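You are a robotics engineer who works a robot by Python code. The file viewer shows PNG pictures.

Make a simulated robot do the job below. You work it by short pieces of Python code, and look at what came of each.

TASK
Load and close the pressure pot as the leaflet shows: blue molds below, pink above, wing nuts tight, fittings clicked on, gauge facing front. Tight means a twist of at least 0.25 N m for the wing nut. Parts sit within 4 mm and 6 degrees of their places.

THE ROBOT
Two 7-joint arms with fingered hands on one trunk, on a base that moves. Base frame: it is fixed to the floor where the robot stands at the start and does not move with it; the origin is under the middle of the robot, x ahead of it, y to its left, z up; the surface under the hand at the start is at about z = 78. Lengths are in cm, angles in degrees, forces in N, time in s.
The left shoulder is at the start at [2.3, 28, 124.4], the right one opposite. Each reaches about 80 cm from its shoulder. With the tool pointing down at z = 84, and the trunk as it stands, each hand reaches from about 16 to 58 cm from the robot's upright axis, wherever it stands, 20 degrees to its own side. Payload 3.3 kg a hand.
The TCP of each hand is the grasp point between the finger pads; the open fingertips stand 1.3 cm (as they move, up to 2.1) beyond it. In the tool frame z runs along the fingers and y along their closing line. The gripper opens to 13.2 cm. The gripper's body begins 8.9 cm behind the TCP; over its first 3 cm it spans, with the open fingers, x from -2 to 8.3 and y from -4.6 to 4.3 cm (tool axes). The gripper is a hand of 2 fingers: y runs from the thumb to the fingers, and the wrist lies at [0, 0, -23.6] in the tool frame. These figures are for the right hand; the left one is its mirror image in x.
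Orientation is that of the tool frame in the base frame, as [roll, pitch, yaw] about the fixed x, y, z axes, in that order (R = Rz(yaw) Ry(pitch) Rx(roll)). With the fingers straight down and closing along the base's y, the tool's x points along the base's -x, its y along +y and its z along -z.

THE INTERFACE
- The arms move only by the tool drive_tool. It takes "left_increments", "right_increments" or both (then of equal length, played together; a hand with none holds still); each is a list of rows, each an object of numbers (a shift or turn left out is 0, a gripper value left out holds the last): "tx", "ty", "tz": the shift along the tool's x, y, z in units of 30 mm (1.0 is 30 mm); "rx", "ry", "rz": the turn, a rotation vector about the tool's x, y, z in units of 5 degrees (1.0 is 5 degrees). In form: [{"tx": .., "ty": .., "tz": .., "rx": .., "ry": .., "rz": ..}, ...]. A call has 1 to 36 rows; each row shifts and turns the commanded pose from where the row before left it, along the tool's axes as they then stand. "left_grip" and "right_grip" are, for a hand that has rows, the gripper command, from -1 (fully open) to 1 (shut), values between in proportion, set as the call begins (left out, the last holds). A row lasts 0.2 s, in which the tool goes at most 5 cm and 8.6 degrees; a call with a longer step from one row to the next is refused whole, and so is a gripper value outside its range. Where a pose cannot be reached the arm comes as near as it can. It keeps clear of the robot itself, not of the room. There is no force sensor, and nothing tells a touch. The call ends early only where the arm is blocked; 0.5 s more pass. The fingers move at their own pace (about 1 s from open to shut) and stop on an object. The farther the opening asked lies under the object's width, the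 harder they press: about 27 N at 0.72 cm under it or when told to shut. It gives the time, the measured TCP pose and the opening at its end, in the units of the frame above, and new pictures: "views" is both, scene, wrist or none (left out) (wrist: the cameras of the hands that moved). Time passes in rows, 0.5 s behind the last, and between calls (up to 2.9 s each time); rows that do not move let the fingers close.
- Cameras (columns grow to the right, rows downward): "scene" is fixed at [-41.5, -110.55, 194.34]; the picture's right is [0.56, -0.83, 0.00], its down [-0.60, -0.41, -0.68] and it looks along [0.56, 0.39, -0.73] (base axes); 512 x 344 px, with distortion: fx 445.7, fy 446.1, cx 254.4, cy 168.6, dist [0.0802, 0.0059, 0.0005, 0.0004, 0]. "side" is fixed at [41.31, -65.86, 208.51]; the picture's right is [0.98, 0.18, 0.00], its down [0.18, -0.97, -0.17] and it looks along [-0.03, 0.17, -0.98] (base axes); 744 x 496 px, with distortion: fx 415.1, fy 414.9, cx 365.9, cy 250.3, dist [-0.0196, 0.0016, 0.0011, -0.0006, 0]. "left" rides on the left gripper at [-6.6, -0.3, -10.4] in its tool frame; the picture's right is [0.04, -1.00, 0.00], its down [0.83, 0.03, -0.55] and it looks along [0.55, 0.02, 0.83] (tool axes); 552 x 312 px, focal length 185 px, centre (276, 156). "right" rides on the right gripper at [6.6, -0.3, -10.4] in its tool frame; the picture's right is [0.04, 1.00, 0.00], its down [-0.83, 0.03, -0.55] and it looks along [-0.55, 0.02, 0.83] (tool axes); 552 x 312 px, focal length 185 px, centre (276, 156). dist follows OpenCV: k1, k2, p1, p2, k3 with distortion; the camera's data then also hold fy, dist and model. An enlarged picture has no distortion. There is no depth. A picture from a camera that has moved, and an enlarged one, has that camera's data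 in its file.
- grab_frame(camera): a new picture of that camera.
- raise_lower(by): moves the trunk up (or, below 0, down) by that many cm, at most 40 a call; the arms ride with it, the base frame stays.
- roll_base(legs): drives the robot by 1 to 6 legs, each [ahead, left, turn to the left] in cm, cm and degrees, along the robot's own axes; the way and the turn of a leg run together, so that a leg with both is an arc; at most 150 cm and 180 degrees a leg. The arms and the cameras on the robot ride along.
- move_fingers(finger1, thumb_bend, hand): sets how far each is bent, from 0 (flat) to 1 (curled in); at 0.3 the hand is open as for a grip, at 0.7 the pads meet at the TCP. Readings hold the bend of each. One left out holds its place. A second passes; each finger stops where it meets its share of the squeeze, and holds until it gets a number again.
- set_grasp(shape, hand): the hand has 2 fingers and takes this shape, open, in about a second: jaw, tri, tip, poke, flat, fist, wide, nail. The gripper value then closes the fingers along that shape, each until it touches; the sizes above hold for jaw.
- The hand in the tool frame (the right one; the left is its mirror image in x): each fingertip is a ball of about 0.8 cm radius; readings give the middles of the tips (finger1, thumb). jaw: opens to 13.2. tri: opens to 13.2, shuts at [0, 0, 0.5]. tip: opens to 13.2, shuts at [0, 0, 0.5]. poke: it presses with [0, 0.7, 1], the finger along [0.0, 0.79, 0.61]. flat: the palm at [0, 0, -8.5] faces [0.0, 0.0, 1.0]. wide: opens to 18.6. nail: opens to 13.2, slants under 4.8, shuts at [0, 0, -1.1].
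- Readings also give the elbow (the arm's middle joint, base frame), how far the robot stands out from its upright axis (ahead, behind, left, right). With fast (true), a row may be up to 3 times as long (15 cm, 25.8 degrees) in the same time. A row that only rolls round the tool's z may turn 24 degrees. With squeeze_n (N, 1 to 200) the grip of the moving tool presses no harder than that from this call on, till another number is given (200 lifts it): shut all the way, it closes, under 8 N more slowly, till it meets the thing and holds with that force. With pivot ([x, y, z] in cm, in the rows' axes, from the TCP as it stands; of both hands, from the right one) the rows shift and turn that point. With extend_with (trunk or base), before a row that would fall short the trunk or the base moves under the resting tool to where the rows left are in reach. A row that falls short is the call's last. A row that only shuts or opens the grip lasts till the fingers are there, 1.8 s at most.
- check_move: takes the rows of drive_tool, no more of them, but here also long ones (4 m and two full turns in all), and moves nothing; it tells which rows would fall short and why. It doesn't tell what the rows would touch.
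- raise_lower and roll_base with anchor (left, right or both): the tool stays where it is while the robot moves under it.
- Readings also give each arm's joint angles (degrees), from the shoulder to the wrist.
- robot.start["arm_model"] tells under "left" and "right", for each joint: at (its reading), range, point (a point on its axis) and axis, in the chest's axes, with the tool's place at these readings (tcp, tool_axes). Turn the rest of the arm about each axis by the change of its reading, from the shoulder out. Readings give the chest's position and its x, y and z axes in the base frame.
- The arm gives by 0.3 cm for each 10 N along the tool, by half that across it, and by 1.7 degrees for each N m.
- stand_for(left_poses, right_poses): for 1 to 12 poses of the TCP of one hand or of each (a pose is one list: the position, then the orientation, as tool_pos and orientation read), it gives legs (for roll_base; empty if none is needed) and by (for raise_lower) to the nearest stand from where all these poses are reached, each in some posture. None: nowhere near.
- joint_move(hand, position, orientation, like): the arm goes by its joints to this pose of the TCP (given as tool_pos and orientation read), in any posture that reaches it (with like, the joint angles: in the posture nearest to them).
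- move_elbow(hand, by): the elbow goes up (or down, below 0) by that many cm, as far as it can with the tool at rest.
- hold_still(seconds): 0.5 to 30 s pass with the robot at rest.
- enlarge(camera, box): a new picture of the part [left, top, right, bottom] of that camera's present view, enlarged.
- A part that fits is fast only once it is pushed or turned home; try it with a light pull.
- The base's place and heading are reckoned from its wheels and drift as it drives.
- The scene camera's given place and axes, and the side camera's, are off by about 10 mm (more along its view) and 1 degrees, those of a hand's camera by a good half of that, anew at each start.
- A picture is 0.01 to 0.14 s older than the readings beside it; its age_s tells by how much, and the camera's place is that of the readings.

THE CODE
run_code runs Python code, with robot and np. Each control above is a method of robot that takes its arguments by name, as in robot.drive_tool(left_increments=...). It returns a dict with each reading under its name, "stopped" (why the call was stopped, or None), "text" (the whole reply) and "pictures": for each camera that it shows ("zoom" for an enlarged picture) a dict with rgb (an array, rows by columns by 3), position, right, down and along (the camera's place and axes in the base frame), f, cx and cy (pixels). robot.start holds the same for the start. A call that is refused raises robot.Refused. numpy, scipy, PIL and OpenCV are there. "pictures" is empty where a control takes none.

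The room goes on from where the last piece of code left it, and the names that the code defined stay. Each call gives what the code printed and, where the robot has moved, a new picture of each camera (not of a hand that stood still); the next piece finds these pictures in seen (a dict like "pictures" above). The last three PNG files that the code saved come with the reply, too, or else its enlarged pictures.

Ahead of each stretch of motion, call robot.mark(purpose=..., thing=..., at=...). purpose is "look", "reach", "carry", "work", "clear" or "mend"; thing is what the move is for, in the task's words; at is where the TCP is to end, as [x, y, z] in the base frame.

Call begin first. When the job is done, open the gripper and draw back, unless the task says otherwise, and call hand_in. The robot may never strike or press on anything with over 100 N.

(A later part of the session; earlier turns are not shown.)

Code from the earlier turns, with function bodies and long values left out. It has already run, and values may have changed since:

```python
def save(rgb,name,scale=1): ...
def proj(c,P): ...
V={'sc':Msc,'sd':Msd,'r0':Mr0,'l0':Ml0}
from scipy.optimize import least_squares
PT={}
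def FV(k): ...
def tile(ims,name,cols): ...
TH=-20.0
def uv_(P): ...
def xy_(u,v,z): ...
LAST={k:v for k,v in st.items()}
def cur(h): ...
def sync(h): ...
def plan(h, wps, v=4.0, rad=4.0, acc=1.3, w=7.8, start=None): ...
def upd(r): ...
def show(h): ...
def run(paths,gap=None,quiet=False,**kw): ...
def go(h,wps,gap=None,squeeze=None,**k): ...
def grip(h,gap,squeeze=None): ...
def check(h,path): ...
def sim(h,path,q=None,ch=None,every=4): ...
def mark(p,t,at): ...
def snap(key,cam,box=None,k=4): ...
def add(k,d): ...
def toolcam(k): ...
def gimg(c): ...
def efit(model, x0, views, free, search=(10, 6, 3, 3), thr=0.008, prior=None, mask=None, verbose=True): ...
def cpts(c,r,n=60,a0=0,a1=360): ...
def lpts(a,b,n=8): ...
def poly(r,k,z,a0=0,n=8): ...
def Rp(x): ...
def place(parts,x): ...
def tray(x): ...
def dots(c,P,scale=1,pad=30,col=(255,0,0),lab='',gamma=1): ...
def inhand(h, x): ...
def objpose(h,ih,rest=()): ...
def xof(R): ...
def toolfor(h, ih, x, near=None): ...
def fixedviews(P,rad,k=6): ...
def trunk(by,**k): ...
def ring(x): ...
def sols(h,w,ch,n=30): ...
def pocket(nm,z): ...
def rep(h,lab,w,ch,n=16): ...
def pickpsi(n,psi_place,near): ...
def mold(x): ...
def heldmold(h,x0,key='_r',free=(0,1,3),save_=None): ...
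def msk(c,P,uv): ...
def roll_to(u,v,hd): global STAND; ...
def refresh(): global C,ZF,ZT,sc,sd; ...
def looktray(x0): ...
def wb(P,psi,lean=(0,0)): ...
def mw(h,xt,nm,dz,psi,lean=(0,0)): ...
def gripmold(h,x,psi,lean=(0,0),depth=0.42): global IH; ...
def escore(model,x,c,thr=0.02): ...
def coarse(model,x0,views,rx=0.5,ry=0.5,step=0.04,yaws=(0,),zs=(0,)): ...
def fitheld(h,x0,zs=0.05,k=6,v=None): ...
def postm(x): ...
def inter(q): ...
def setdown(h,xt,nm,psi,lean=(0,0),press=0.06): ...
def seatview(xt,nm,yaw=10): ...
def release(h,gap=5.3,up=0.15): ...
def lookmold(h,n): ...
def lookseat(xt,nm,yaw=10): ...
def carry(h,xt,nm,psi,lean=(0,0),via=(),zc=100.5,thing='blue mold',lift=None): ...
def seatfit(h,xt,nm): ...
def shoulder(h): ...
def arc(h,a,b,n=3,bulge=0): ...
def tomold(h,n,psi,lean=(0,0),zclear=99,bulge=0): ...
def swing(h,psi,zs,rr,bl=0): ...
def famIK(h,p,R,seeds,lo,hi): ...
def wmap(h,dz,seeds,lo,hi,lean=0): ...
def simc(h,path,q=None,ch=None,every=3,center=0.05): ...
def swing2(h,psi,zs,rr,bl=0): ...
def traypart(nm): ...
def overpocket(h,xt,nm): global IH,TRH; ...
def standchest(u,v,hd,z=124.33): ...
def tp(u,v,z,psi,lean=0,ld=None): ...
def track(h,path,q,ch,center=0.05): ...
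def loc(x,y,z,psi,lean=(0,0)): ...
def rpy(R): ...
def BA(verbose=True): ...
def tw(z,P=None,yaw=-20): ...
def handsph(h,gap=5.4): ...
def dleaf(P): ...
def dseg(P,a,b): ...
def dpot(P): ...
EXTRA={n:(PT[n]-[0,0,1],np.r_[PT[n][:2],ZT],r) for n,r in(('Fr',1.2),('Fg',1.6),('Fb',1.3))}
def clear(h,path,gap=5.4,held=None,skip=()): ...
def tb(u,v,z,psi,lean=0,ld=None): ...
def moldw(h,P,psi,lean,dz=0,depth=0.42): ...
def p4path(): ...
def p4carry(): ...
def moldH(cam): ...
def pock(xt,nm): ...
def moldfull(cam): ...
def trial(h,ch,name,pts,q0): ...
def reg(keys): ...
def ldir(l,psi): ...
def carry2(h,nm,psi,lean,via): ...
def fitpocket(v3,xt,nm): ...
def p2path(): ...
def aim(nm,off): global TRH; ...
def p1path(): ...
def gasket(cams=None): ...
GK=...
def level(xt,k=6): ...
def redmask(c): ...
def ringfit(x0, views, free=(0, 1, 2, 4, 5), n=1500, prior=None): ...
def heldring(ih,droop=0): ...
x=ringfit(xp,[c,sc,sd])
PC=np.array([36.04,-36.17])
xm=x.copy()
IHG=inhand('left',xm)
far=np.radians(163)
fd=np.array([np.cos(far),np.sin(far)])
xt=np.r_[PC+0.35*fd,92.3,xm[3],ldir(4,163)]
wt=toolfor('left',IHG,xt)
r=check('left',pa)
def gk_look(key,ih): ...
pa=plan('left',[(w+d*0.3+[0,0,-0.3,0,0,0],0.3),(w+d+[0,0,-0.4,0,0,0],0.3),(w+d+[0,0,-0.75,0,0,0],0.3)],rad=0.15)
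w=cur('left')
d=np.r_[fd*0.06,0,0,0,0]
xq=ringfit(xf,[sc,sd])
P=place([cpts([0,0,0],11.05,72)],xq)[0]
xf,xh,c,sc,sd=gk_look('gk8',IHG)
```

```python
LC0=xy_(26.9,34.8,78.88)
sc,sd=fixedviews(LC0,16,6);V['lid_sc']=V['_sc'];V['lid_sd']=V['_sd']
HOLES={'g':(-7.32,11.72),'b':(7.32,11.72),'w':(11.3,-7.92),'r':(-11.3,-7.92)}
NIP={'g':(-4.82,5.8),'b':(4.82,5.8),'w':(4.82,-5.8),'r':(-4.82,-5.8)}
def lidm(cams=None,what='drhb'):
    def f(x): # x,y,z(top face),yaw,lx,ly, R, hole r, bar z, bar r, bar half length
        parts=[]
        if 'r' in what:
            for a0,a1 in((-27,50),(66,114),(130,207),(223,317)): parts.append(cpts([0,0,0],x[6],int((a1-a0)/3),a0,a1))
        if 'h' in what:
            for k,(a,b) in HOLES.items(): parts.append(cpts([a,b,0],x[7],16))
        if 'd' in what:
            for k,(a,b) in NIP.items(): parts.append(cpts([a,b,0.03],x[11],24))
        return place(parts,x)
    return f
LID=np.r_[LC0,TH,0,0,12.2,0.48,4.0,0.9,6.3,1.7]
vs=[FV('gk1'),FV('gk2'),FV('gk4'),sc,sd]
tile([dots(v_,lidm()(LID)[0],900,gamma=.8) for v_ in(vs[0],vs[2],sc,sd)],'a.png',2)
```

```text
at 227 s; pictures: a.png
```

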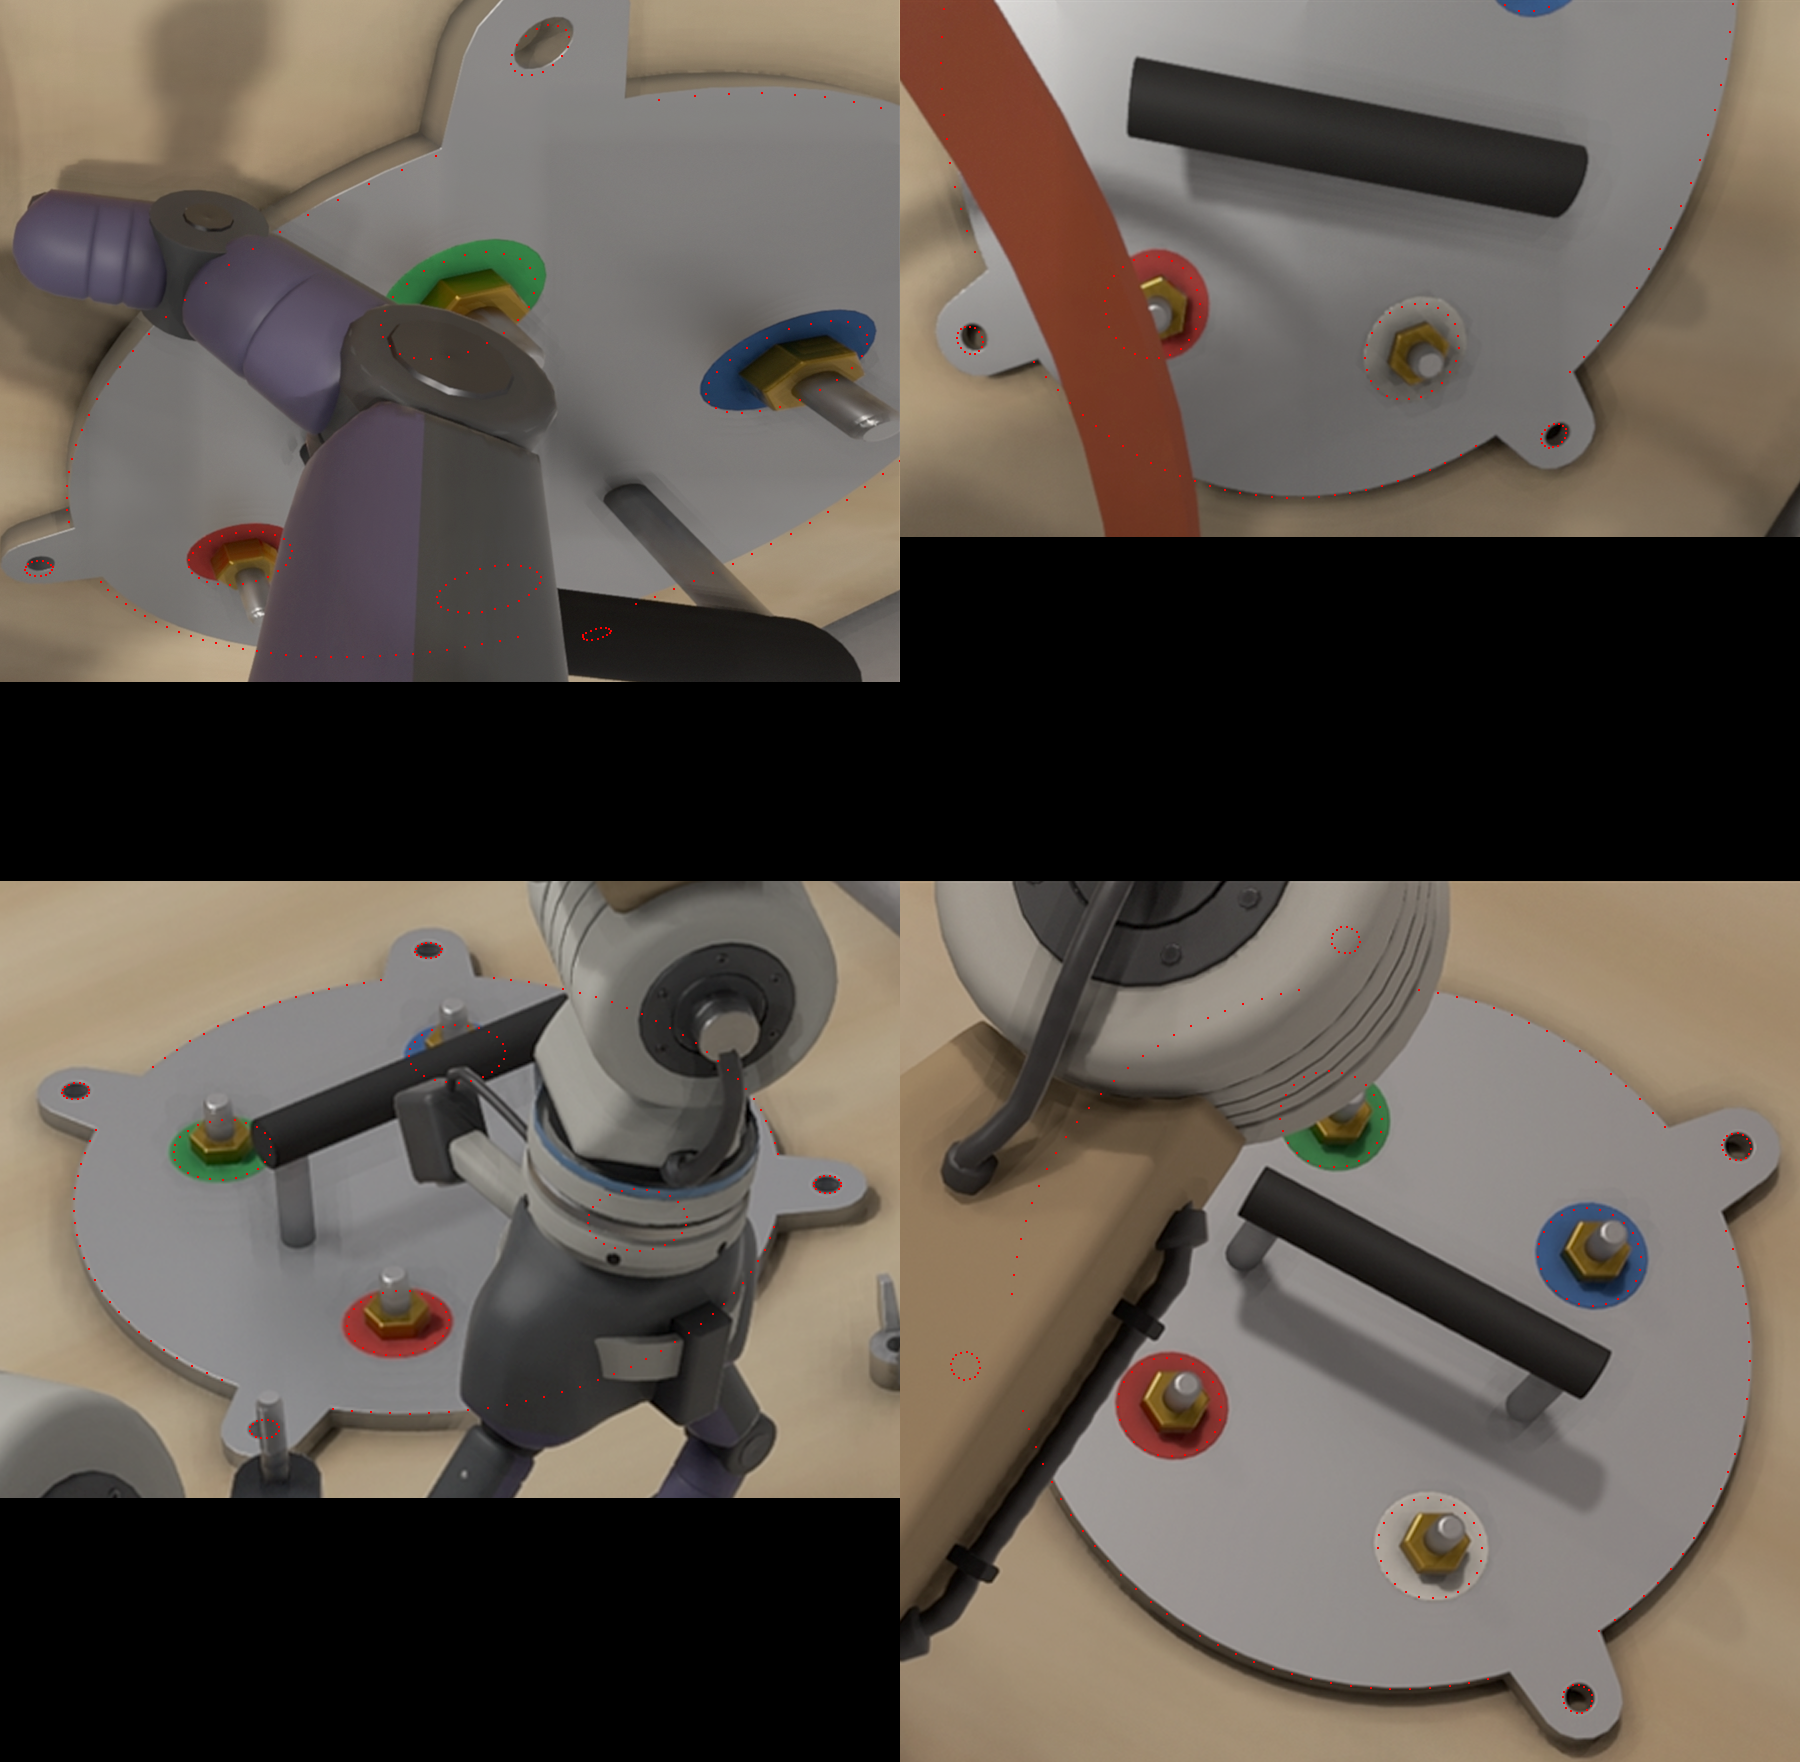

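```python
from scipy.ndimage import map_coordinates
def efit2(model,x0,views,free,search=(10,6,3,3),thr=0.01,prior=None,mask=None,verbose=True,w=None):
    x=np.array(x0,float);xi=x.copy();free=list(free)
    GI=[gimg(c) for c in views]
    for sr in search:
        obs=[]
        for vi,c in enumerate(views):
            P,T=model(x,c);uv=proj(c,P);t=proj(c,P+0.02*T)-uv;t/=np.linalg.norm(t,axis=1,keepdims=True)+1e-9;n=np.c_[-t[:,1],t[:,0]]
            H,W=c['rgb'].shape[:2];ok=(uv[:,0]>sr+3)&(uv[:,0]<W-sr-3)&(uv[:,1]>sr+3)&(uv[:,1]<H-sr-3)&((P-c['position'])@c['along']>1)
            if mask: ok&=mask(c,P,uv)
            idx=np.where(ok)[0]
            if len(idx)==0: continue
            s=np.arange(-sr-1,sr+1.01,0.25);G=0
            for g in GI[vi]:
                pr=sum(map_coordinates(g,[uv[idx,1,None]+s*n[idx,1,None]+k*t[idx,1,None],uv[idx,0,None]+s*n[idx,0,None]+k*t[idx,0,None]],order=1) for k in(-2,0,2))/3
                G=G+(pr[:,4:]-pr[:,:-4])**2
            G=np.sqrt(G/3);s2=s[2:-2];pk=np.zeros_like(G,bool);pk[:,1:-1]=(G[:,1:-1]>=G[:,2:])&(G[:,1:-1]>=G[:,:-2])
            sc_=np.sqrt(G)*pk*np.exp(-(s2/sr)**2*0.8);j=sc_.argmax(1);g0=G[np.arange(len(j)),j];k=(g0>thr)&(sc_.max(1)>0)
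            i2=idx[k];obs.append((c,i2,uv[i2]+s2[j[k],None]*n[i2],n[i2],1 if w is None else w[vi]))
        def res(y):
            xx=x.copy();xx[free]=y
            r=[((proj(c,model(xx,c)[0][i])-q)*n).sum(1)*ww for c,i,q,n,ww in obs]
            if prior: r.append(np.array([(xx[i]-xi[i])/s for i,s in prior.items()]))
            return np.concatenate(r)
        s_=least_squares(res,x[free],loss='cauchy',f_scale=max(0.7,sr/5));x[free]=s_.x
    r=res(s_.x)
    if verbose: print('efit n',[len(o[1]) for o in obs],'med',np.median(abs(r)).round(2),'inl',(abs(r)<1).mean().round(2))
    return x
def cylsil(a,b,r,cam,n=8):   # the two silhouette lines of a cylinder, world frame
    a,b=np.array(a,float),np.array(b,float);ax=(b-a)/np.linalg.norm(b-a);d=np.array(cam['position'])-a;d-=ax*(d@ax);D=np.linalg.norm(d);e=d/D;s=np.cross(ax,e)
    ca=min(r/D,.99);sa=np.sqrt(1-ca*ca);return [lpts(a+r*(ca*e+k*sa*s),b+r*(ca*e+k*sa*s),n) for k in(-1,1)]
def cat(parts): return np.vstack([p[0] for p in parts]),np.vstack([p[1] for p in parts])
def lid2(what='rhdb'):
    def f(x,c):
        parts=[]
        if set('rhd')&set(what): parts.append(lidm(what=what)(x))
        if 'b' in what:
            R=Rp(x);a=x[:3]+R@np.array([-x[10],x[12],x[8]]);b=x[:3]+R@np.array([x[10],x[12],x[8]]);parts+=cylsil(a,b,x[9],c,16)
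        return cat(parts)
    return f
LID=np.r_[LC0,TH,0,0,12.2,0.48,3.9,0.9,6.3,1.8,0]
sc0,sd0=FV('g_scene'),FV('g_side')
x=efit2(lid2('rhd'),LID,[sc,sd,sc0,sd0],[0,1,2,3,6,11],search=(6,3,3));print(x.round(2),uv_(x[:3]).round(2))
x=efit2(lid2('b'),x,[sc,sd,sc0,sd0],[8,9,12],search=(12,6,3,3));print(x.round(2));LID=x
for k in('gk1','gk2','gk4'):
    y=efit2(lid2('rhdb'),LID,[FV(k)],[0,1,2,3],search=(14,8,4,3));print(k,(y-LID)[:4].round(2))
def lidall(x,c):
    R=Rp(x);e=[cpts([0,0,0],x[9],16)[0][:,[2,0,1]]+[s*x[10],x[12],x[8]] for s in(-1,1)]
    return np.vstack([lid2()(x,c)[0],np.vstack(e)@R.T+x[:3]])
tile([dots(v_,lidall(LID,v_),800,gamma=.8) for v_ in(sc0,sd)],'a.png',2)
```

```text
efit n [240, 210, 251, 208] med 0.28 inl 0.84
[ 73.3  -12.55  78.83 -20.06   0.     0.    12.2    0.48   3.9    0.9    6.3    1.84   0.  ] [26.92 34.9  78.83]
efit n [31, 32, 30, 31] med 0.24 inl 0.97
[ 73.3  -12.55  78.83 -20.06   0.     0.    12.2    0.48   4.49   0.86   6.3    1.84  -0.02]
efit n [163] med 0.52 inl 0.75
gk1 [ 0.04  0.01 -0.08 -0.03]
efit n [57] med 1.23 inl 0.46
gk2 [-0.25  0.26  0.21  0.53]
efit n [149] med 0.27 inl 0.87
gk4 [ 0.11 -0.05 -0.02 -0.1 ]
at 227 s; pictures: a.png
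```

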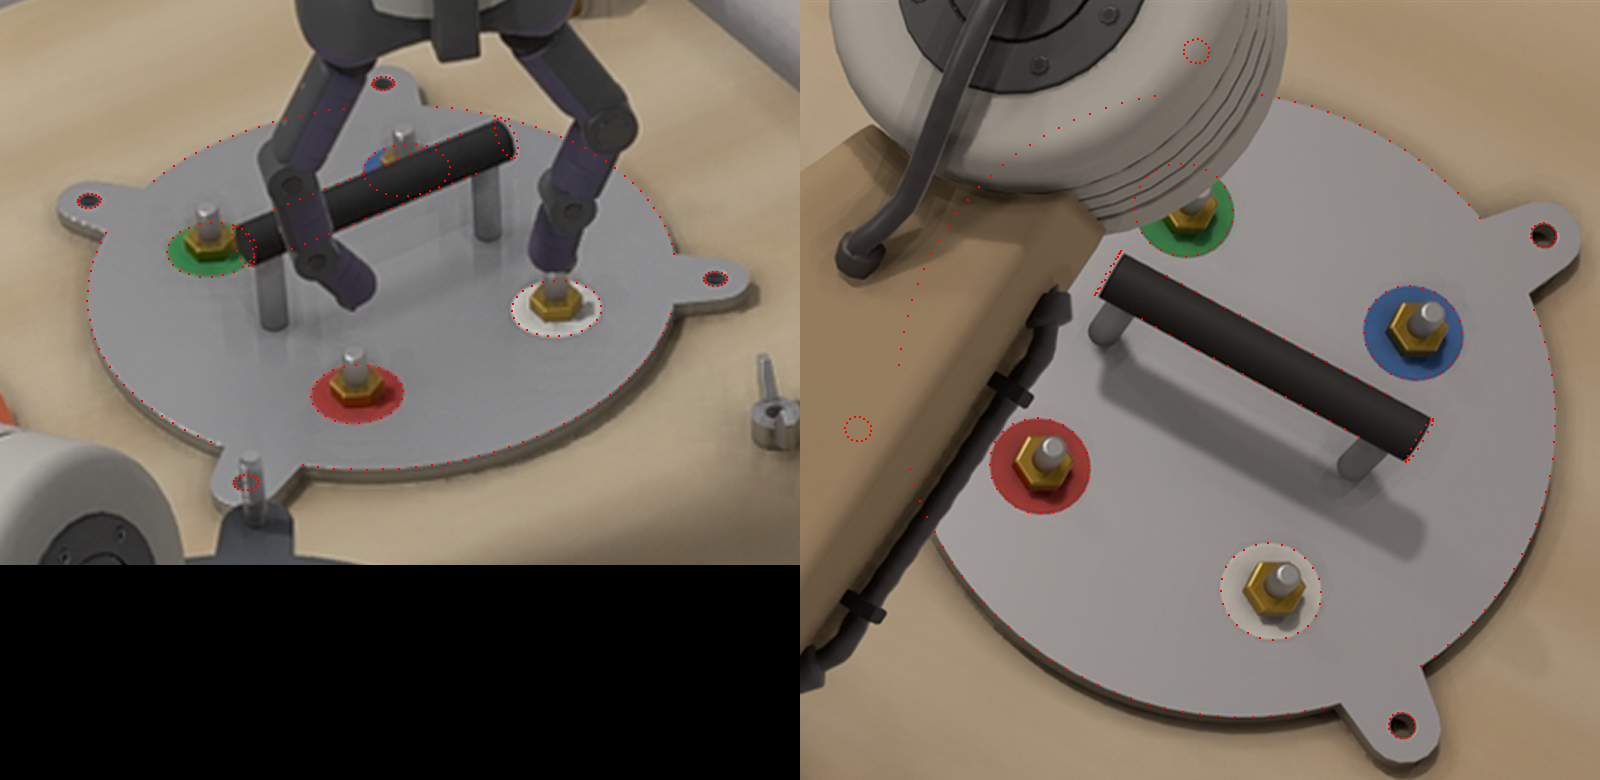

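```python
LID[10]=6.2;lu=uv_(LID[:3]);ZBAR=LID[2]+LID[8]
EXTRA['handle']=(xy_(lu[0]-6.2,lu[1],ZBAR),xy_(lu[0]+6.2,lu[1],ZBAR),0.9)
w0=cur('left')
pa=plan('left',[(w0+[0.4,-0.4,3.5,0,0,0],2.5),tb(19,9,98,80),tb(26,27,94,25),tb(lu[0],lu[1],87.5,0)],v=4,rad=4)
r=check('left',pa);clear('left',pa[2:],gap=3);q=sim('left',pa,every=3)
print('down');pb=plan('left',[tb(lu[0],lu[1],83.5,0)],start=pa[-1]);q=sim('left',pb,q=q,every=3)
print('carry');pc=plan('left',[tb(lu[0],lu[1]-1,92,3),tb(26,27,101.5,25),tb(14,12,102.5,65),tb(0,0,101,90)],start=pb[-1],v=3,rad=5);q=sim('left',pc,q=q,every=3)
pd=plan('left',[tb(0,0,97.7,90)],start=pc[-1]);q=sim('left',pd,q=q,every=3)
check('left',np.vstack([pa[::2],pb[-1:],pc[::2],pd[-1:]]))
```

```text
check 17 every row is in reach
left fingertips at the last pose, as now bent (base frame): [[73.1, -10.7, 88.6], [71.6, -14.7, 88.6]]
clear {'pot': (2.9, 1, [14.0, 3.0, 96.0]), 'handle': (2.6, 0, [27.0, 35.0, 87.0])}
0 [ 45.9 -39.3  92.6  78.2   6.   -7.8] [  98.   16. -119.   79.  -67.   21.   26.] 0.0 elbow [ 55. -25. 131.]
3 [ 52.2 -36.4  96.9  66.8   2.4  -3.1] [ 107.   30. -121.   95.  -68.   16.   14.] 0.0 elbow [ 60. -20. 134.]
6 [ 59.5 -30.4  96.9  44.8   0.    0. ] [ 113.   46. -128.  105.  -66.   10.  -16.] 0.0 elbow [ 64. -12. 135.]
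9 [ 64.8 -24.5  95.3  22.1   0.    0. ] [ 117.   59. -137.  105.  -64.    7.  -51.] 0.0 elbow [ 66.  -6. 134.]
12 [ 69.7 -18.4  92.6  -0.7   0.    0. ] [ 120.   69. -145.  101.  -62.    5.  -88.] 0.0 elbow [ 66.  -1. 132.]
15 [ 72.3 -13.2  87.9 -18.9   0.    0. ] [ 114.   76. -147.   95.  -56.    3. -118.] 0.0 elbow [ 66.   2. 130.]
16 [ 72.6 -12.8  87.5 -20.5   0.    0. ] [ 113.   77. -147.   94.  -55.    3. -121.] 0.01 elbow [ 66.   3. 129.]
down
0 [ 72.6 -12.8  86.9 -20.5   0.    0. ] [ 112.   76. -147.   93.  -54.    3. -120.] 0.01 elbow [ 66.   2. 129.]
3 [ 72.6 -12.8  83.5 -20.5   0.    0. ] [ 102.   72. -147.   89.  -44.    4. -119.] 0.01 elbow [ 66.   0. 128.]
carry
0 [ 72.5 -12.9  84.4 -20.2   0.    0. ] [ 105.   73. -147.   91.  -47.    4. -119.] 0.02 elbow [ 66.   1. 128.]
3 [ 71.9 -14.3  92.4 -15.4   0.    0. ] [ 123.   78. -143.   98.  -67.    3. -113.] 0.0 elbow [ 66.   3. 130.]
6 [ 69.2 -18.8  99.6   0.9   0.    0. ] [ 129.   71. -137.  104.  -78.    9.  -86.] 0.0 elbow [ 66.   1. 134.]
9 [ 62.3 -23.8 101.9  20.4   0.    0. ] [ 127.   61. -130.  114.  -77.   12.  -46.] 0.0 elbow [ 65.  -4. 136.]
12 [ 54.6 -28.3 102.3  38.9   0.    0. ] [ 121.   48. -123.  120.  -72.   13.   -8.] 0.0 elbow [ 63. -11. 138.]
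15 [ 46.4 -31.9 102.   53.2   0.    0. ] [ 117.   32. -116.  121.  -69.   13.   23.] 0.0 elbow [ 60. -18. 139.]
18 [ 38.  -34.9 101.3  65.3   0.    0. ] [ 113.   16. -110.  116.  -68.   13.   48.] 0.0 elbow [ 54. -24. 138.]
20 [ 35.1 -36.  101.   69.5   0.    0. ] [ 111.   11. -109.  112.  -69.   13.   55.] 0.02 elbow [ 51. -26. 138.]
0 [ 35.1 -36.  100.2  69.5   0.    0. ] [ 110.   10. -110.  112.  -68.   12.   55.] 0.01 elbow [ 51. -26. 137.]
2 [ 35.1 -36.   97.7  69.5   0.    0. ] [ 107.   10. -112.  111.  -67.    9.   54.] 0.01 elbow [ 51. -26. 136.]
check 22 every row is in reach
left fingertips at the last pose, as now bent (base frame): [[33.0, -35.1, 98.8], [37.0, -36.6, 98.8]]
at 227 s; pictures: scene, side
```

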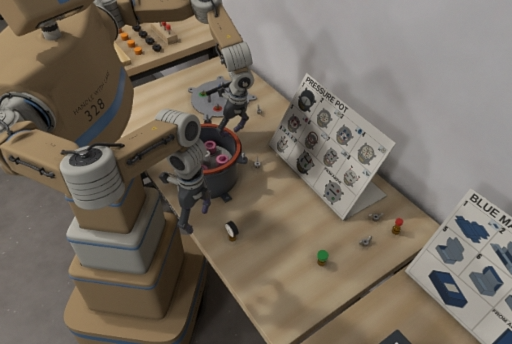

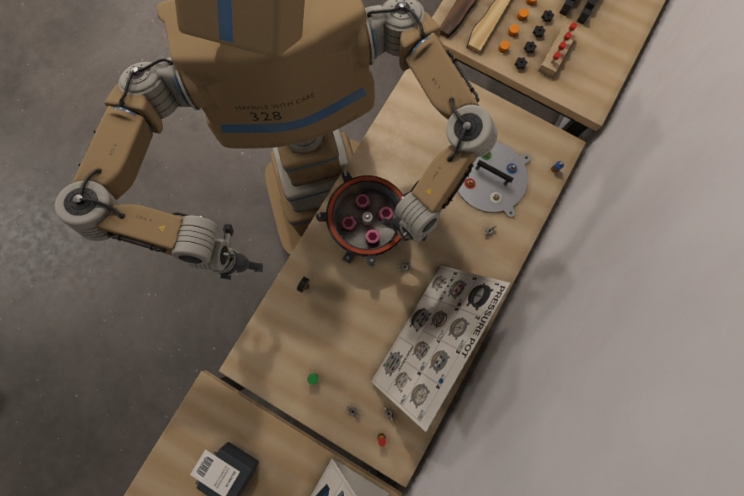

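```python
mark('reach','lid',tb(lu[0],lu[1],83.5,0))
run({'left':pa})
r=robot.set_grasp(shape='jaw',hand='left');upd(r);print(r['stopped']);show('left')
c=snap('lid1','left');y=efit2(lid2('rhdb'),LID,[c],[0,1,2,3],search=(14,8,4,3));print((y-LID)[:4].round(2));LH=y
dots(c,lidall(y,c),1300,gamma=.8).save('b.png')
sc,sd=fixedviews(np.r_[PC,92],16,6);V['pot_sc']=V['_sc'];V['pot_sd']=V['_sd']
xf=ringfit(xf,[sc,sd]);P=place([cpts([0,0,0],11.05,72)],xf)[0];print('gasket',xf[:6].round(2),'bottom z',P[:,2].min().round(2),P[:,2].max().round(2),'offset',(xf[:2]-PC).round(2))
tile([dots(v_,np.array([PT[n] for n in('SFL','SFR','SBL','SBR')]),900,pad=90,gamma=.7) for v_ in(sc,sd)],'a.png',2)
```

```text
left t 231.2 meas [ 72.28 -12.56  87.57 -20.6   -0.2   -0.25] err [-0.27  0.21  0.07 -0.06 -0.2  -0.25] gap 2.5 q [101.0, 80.6, -128.2, 94.1, -62.2, -0.5, -123.1] elb [65.46, 3.69, 127.83]
None
left t 232.1 meas [ 72.28 -12.55  87.56 -20.4   -0.07  -0.19] err [-0.27  0.22  0.06  0.14 -0.07 -0.19] gap 12.84 q [101.0, 80.6, -128.2, 94.1, -62.2, -0.5, -123.1] elb [65.46, 3.69, 127.83]
efit n [244] med 0.5 inl 0.78
[ 0.06 -0.11  0.13  0.  ]
ringfit [1136, 1500] med 0.48
gasket [ 36.15 -36.19  91.69  -6.21  -0.16  -0.4 ] bottom z 91.61 91.77 offset [ 0.11 -0.02]
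at 232 s; pictures: scene, left, side, b.png, a.png
```

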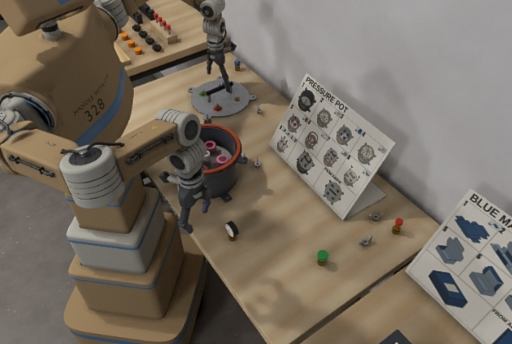

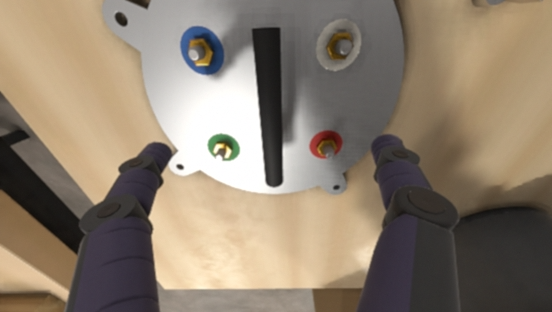

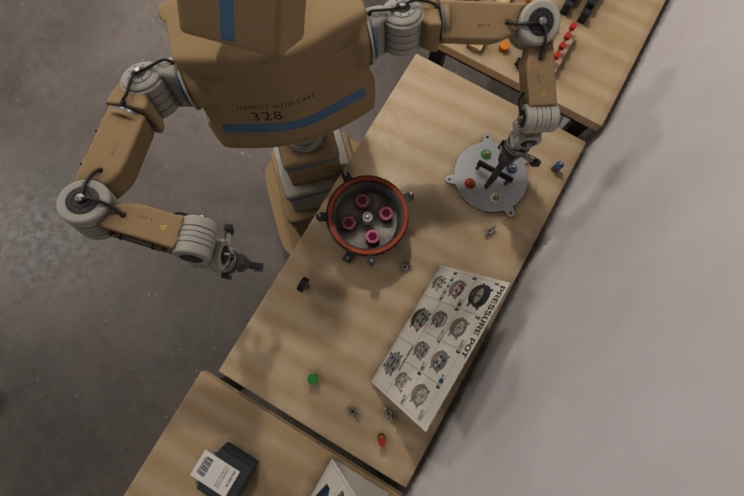

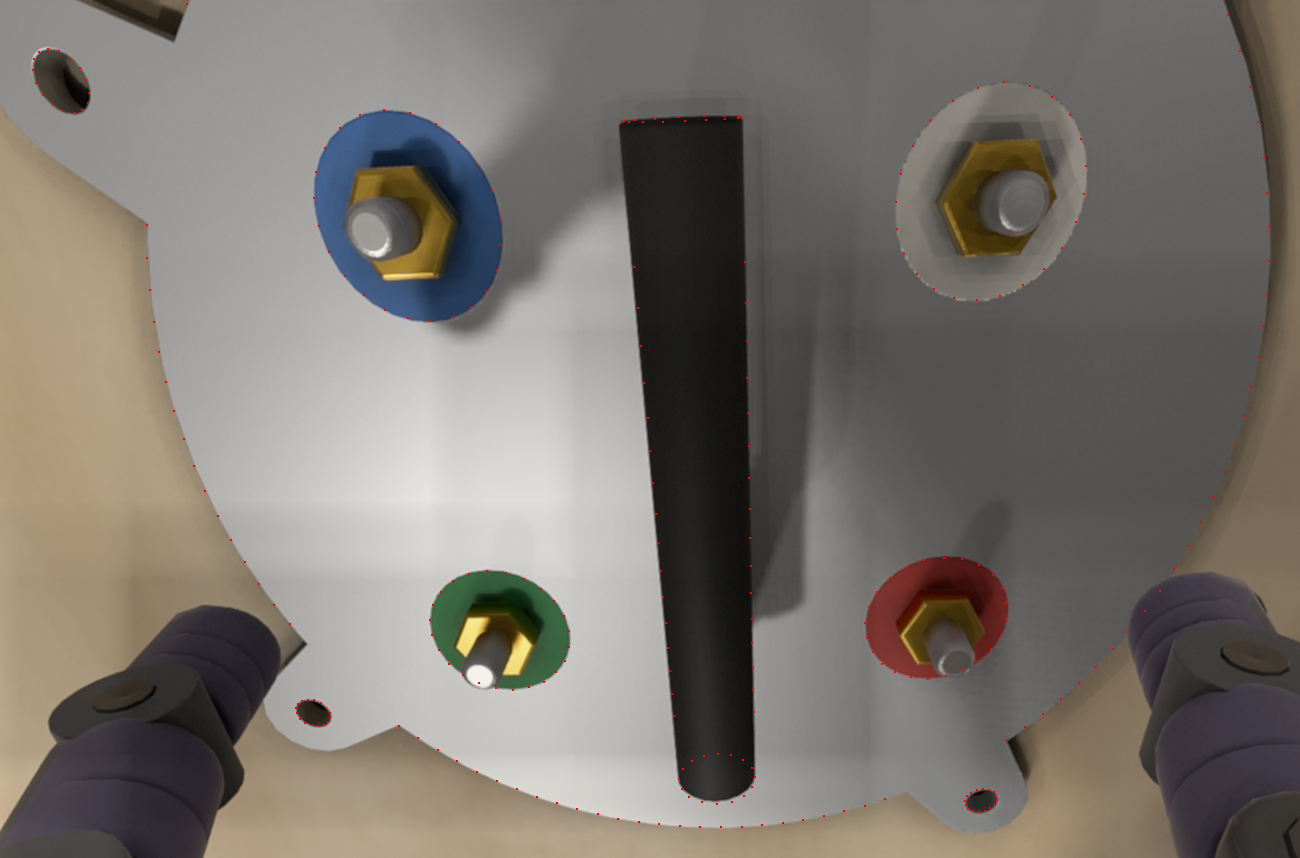

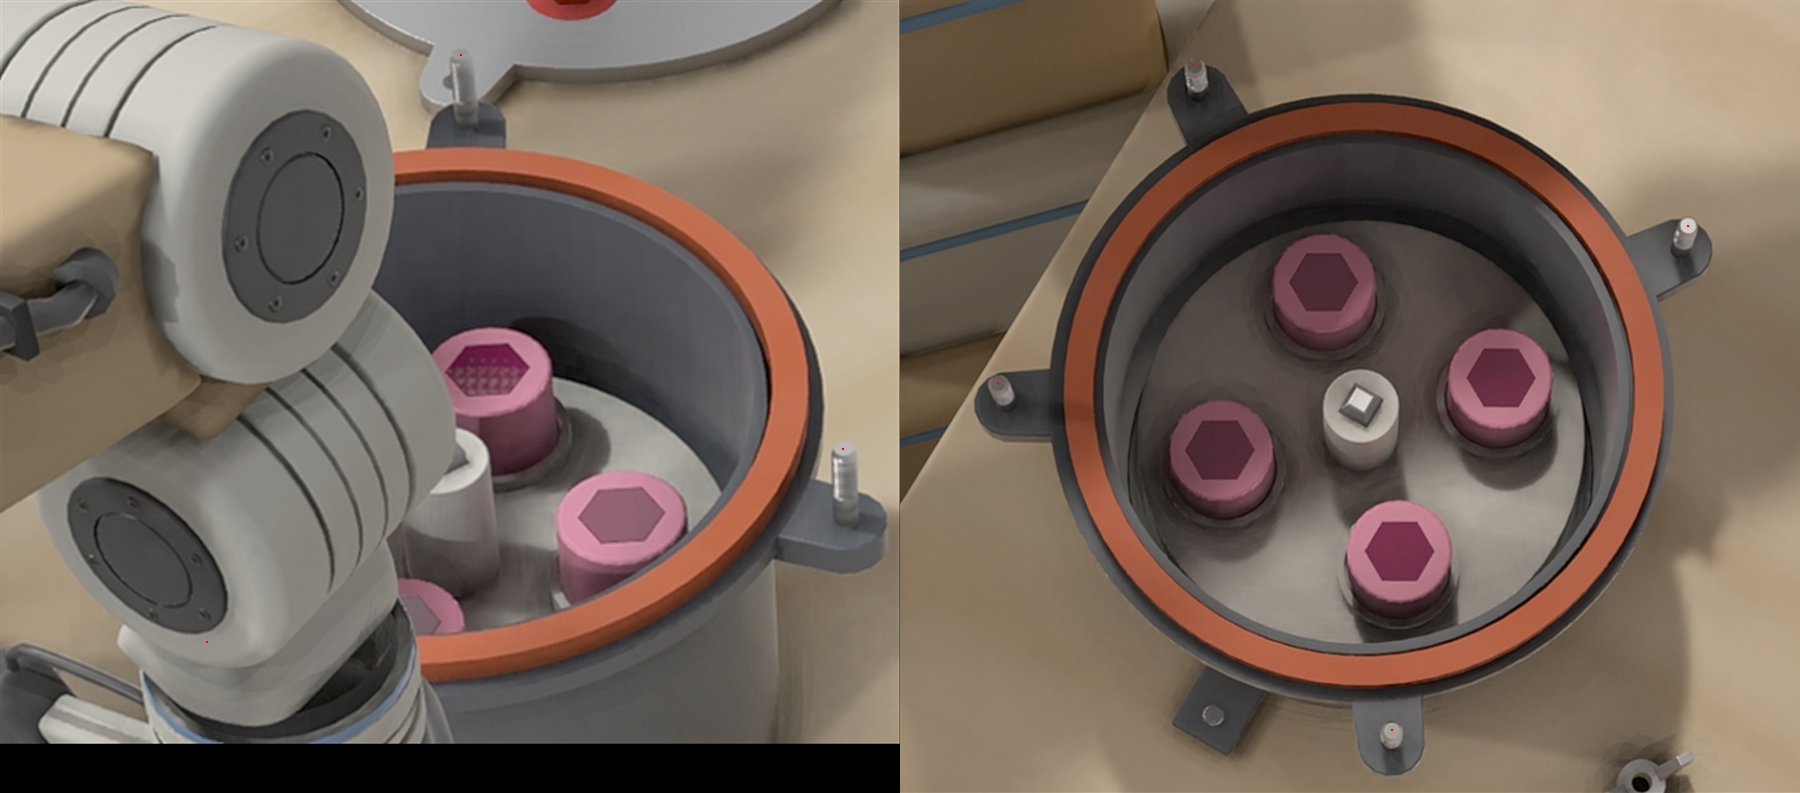

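```python
sync('left')
tgt=(LH[:3]+LID[:3])/2;tgt[2]=ZBAR+0.15
w=wb(tgt,LID[3]);print(w.round(2))
go('left',[(w,1.2)],gap=3.6)
grip('left',0,200)
c=snap('lid2','left');y=efit2(lid2('rhdb'),LH,[c],[0,1,2,3,4,5],search=(14,8,4,3));print((y-LID)[:6].round(2));IHL=inhand('left',y);print(IHL[0].round(2))
save(c['rgb'],'a.png',1400/c['rgb'].shape[1])
```

```text
[ 72.58 -12.82  83.47 -20.61   0.     0.  ]
left t 233.4 meas [ 72.61 -12.82  83.4  -20.9    0.32  -0.01] err [ 0.03  0.   -0.07 -0.29  0.32 -0.01] gap 6.89 q [88.9, 76.7, -124.7, 88.2, -53.6, 0.9, -124.6] elb [65.74, 2.11, 125.76]
left t 236.5 meas [ 72.73 -12.91  83.15 -20.8    0.24  -0.2 ] err [ 0.15 -0.09 -0.32 -0.19  0.24 -0.2 ] gap 1.35 q [88.7, 76.4, -124.8, 88.0, -53.5, 0.9, -124.4] elb [65.87, 1.89, 126.08]
 tips [[0.04, 1.38, 0.42], [-0.02, -1.26, 0.49]] bend [0.67, 0.67]
efit n [194] med 0.48 inl 0.77
[ 0.16  0.03  0.14 -0.07 -0.05  0.02]
[0.06 0.15 4.18]
at 236 s; pictures: scene, left, side, a.png
```

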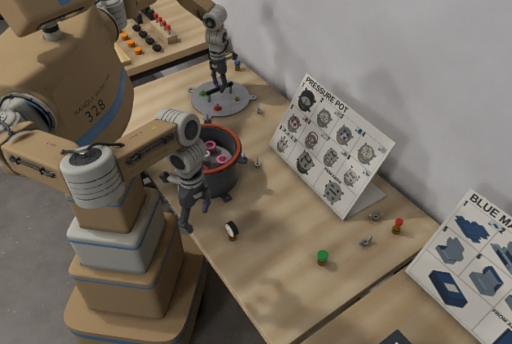

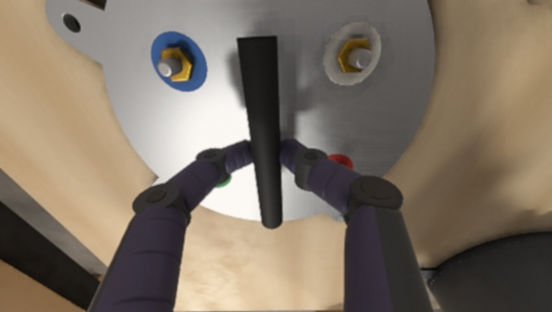

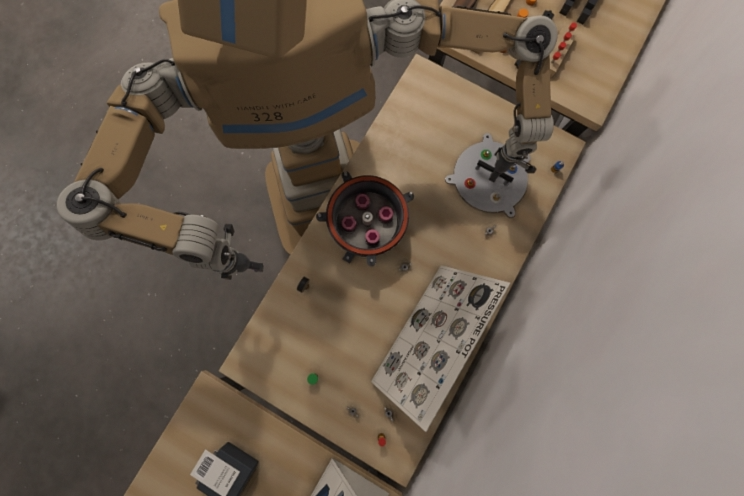

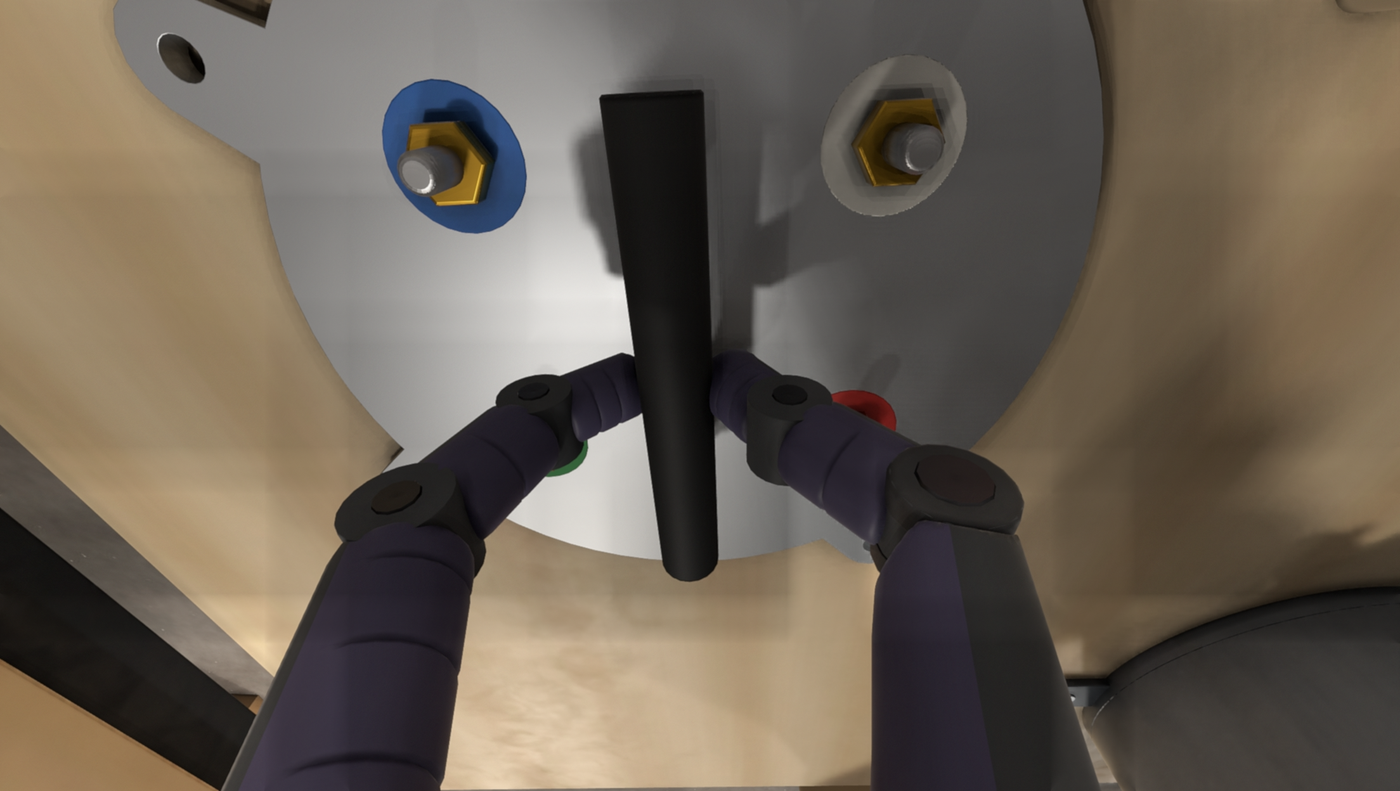

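```python
mark('carry','lid',tb(0,0,97.6,90))
w=cur('left');go('left',[(w+[0,0,1.5,0,0,0],0.7),(tb(lu[0],lu[1]-0.3,90,0),2.0)],acc=0.8,rad=1)
print(LAST['left_fingertips'])
c=snap('lid3','left');yp=objpose('left',IHL,LID[6:]);y=efit2(lid2('rhdb'),yp,[c],[0,1,2,3,4,5],search=(30,14,8,4,3));print(yp[:6].round(2),y[:6].round(2));IHL=inhand('left',y);print(IHL[0].round(2))
sc,sd=fixedviews(y[:3],16,4);yf=efit2(lid2('rhdb'),y,[sc,sd],[0,1,2,3,4,5],search=(8,4,3));print(yf[:6].round(2))
tile([dots(v_,lidall(yy,v_),650,gamma=.8) for v_,yy in((c,y),(sc,yf),(sd,yf))],'a.png',3)
```

```text
left t 237.9 meas [ 72.6  -13.19  90.19 -20.8    0.19  -0.07] err [ 0.15 -0.14  0.19 -0.26  0.19 -0.07] gap 1.33 q [99.9, 82.5, -118.1, 95.3, -71.1, -0.5, -123.9] elb [65.05, 4.67, 127.54]
[[-0.03, 1.41, 0.46], [0.01, -1.17, 0.39]]
efit n [193] med 0.51 inl 0.76
[ 73.33 -12.8   86.01 -20.13  -0.11   0.15] [ 73.35 -12.84  85.69 -20.13  -0.24   1.43]
[0.03 0.12 4.5 ]
efit n [284, 279] med 0.26 inl 0.89
[ 73.23 -12.85  85.67 -20.13  -0.19   1.52]
at 238 s; pictures: scene, left, side, a.png
```

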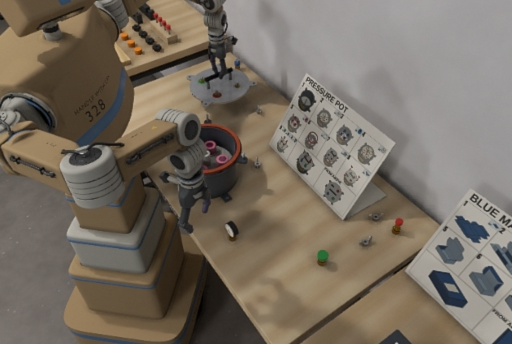

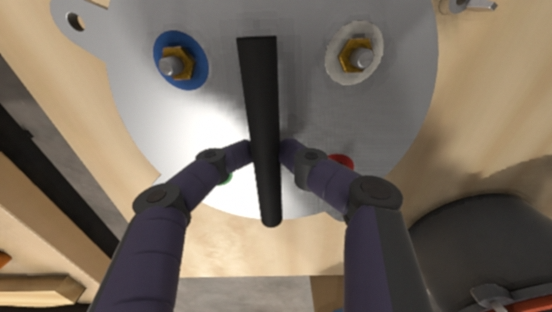

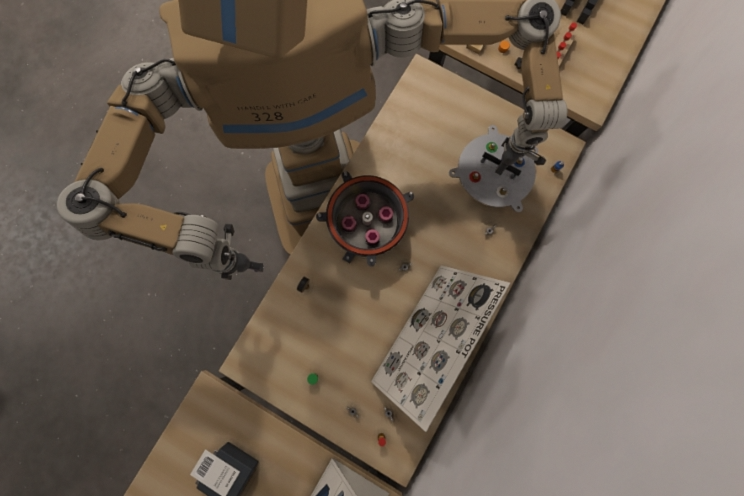

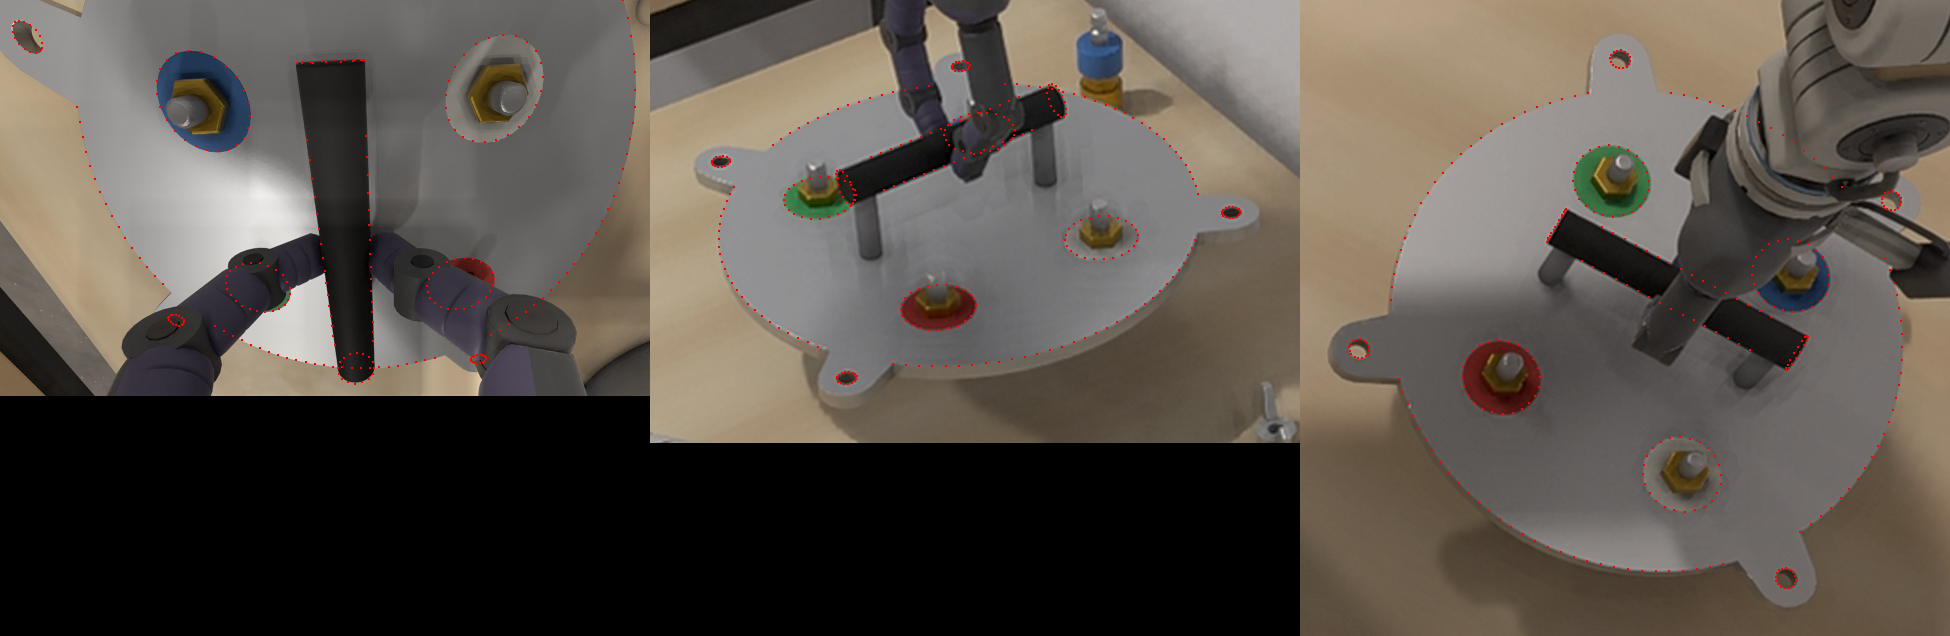

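```python
H2S={'g':'SFR','b':'SFL','w':'SBL','r':'SBR'}
def holes(x,dz=0): return np.array([[a,b,dz] for a,b in HOLES.values()])@Rp(x).T+x[:3]
ST=np.array([PT[H2S[k]] for k in HOLES])
s=least_squares(lambda y:(holes(np.r_[y[:2],94.59,y[2],0,0])-ST)[:,:2].ravel(),[36,-36,70]);LT=s.x;print(LT.round(3),s.fun.round(2),ST[:,2].round(2))
IHL=inhand('left',yf);sync('left')
wt=toolfor('left',IHL,np.r_[LT[:2],94.59+0.8+0.7,LT[2],0,0],near=70);print(wt.round(2))
def heldlid(ih):
    P=np.vstack([cpts([0,0,-.4],11.8,48)[0]]+[np.array([[a,b,-.4]])*[k,k,1] for a,b in HOLES.values() for k in(0.9,1.0,1.07)])@ih[1].T+ih[0]
    return np.c_[P,np.full(len(P),0.5)]
w3=wt.copy();w3[2]+=1.8;w3[:2]+=(tb(14,12,0,0)-wt)[:2]*0.12;w3[3]-=3
pa=plan('left',[tb(27,32.5,97,8),tb(24,26,102.5,27),np.r_[tb(13,12,102.8,62)[:4],wt[4:]*.6],w3,(wt,1.0)],v=3,rad=4,acc=0.8)
r=check('left',pa);clear('left',pa[:-3],gap=1.4,held=heldlid(IHL),skip=('handle',));q=sim('left',pa,every=4)
```

```text
[ 36.05  -36.162  69.891] [-0.01 -0.    0.01 -0.01  0.    0.   -0.    0.01] [94.6  94.57 94.59 94.59]
[ 35.33 -35.9  100.6   69.23   1.59   0.36]
check 21 every row is in reach
left fingertips at the last pose, as now bent (base frame): [[34.0, -35.3, 99.8], [36.4, -36.3, 99.9]]
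clear {'pot': (1.9, 62, [2.0, 2.0, 102.0])}
0 [ 72.5 -13.4  90.8 -20.    0.2  -0.1] [ 101.   81. -118.   95.  -72.   -0. -122.] 0.01 elbow [ 66.   4. 128.]
4 [ 69.9 -16.9  99.   -5.5   0.    0. ] [ 130.   75. -135.  104.  -82.    7.  -95.] 0.0 elbow [ 66.   3. 132.]
8 [ 61.1 -23.5 102.6  19.4   0.4   0.1] [ 127.   61. -127.  117.  -79.   14.  -44.] 0.0 elbow [ 65.  -4. 136.]
12 [ 50.8 -29.5 102.8  42.4   1.    0.2] [ 120.   42. -118.  122.  -72.   15.    4.] 0.0 elbow [ 62. -13. 138.]
16 [ 39.8 -34.2 102.5  62.    1.5   0.3] [ 115.   21. -110.  118.  -69.   16.   42.] 0.0 elbow [ 56. -21. 138.]
20 [ 35.3 -35.9 100.6  69.2   1.6   0.4] [ 111.   12. -108.  112.  -68.   13.   53.] 0.01 elbow [ 52. -25. 137.]
at 238 s; pictures: scene, side
```

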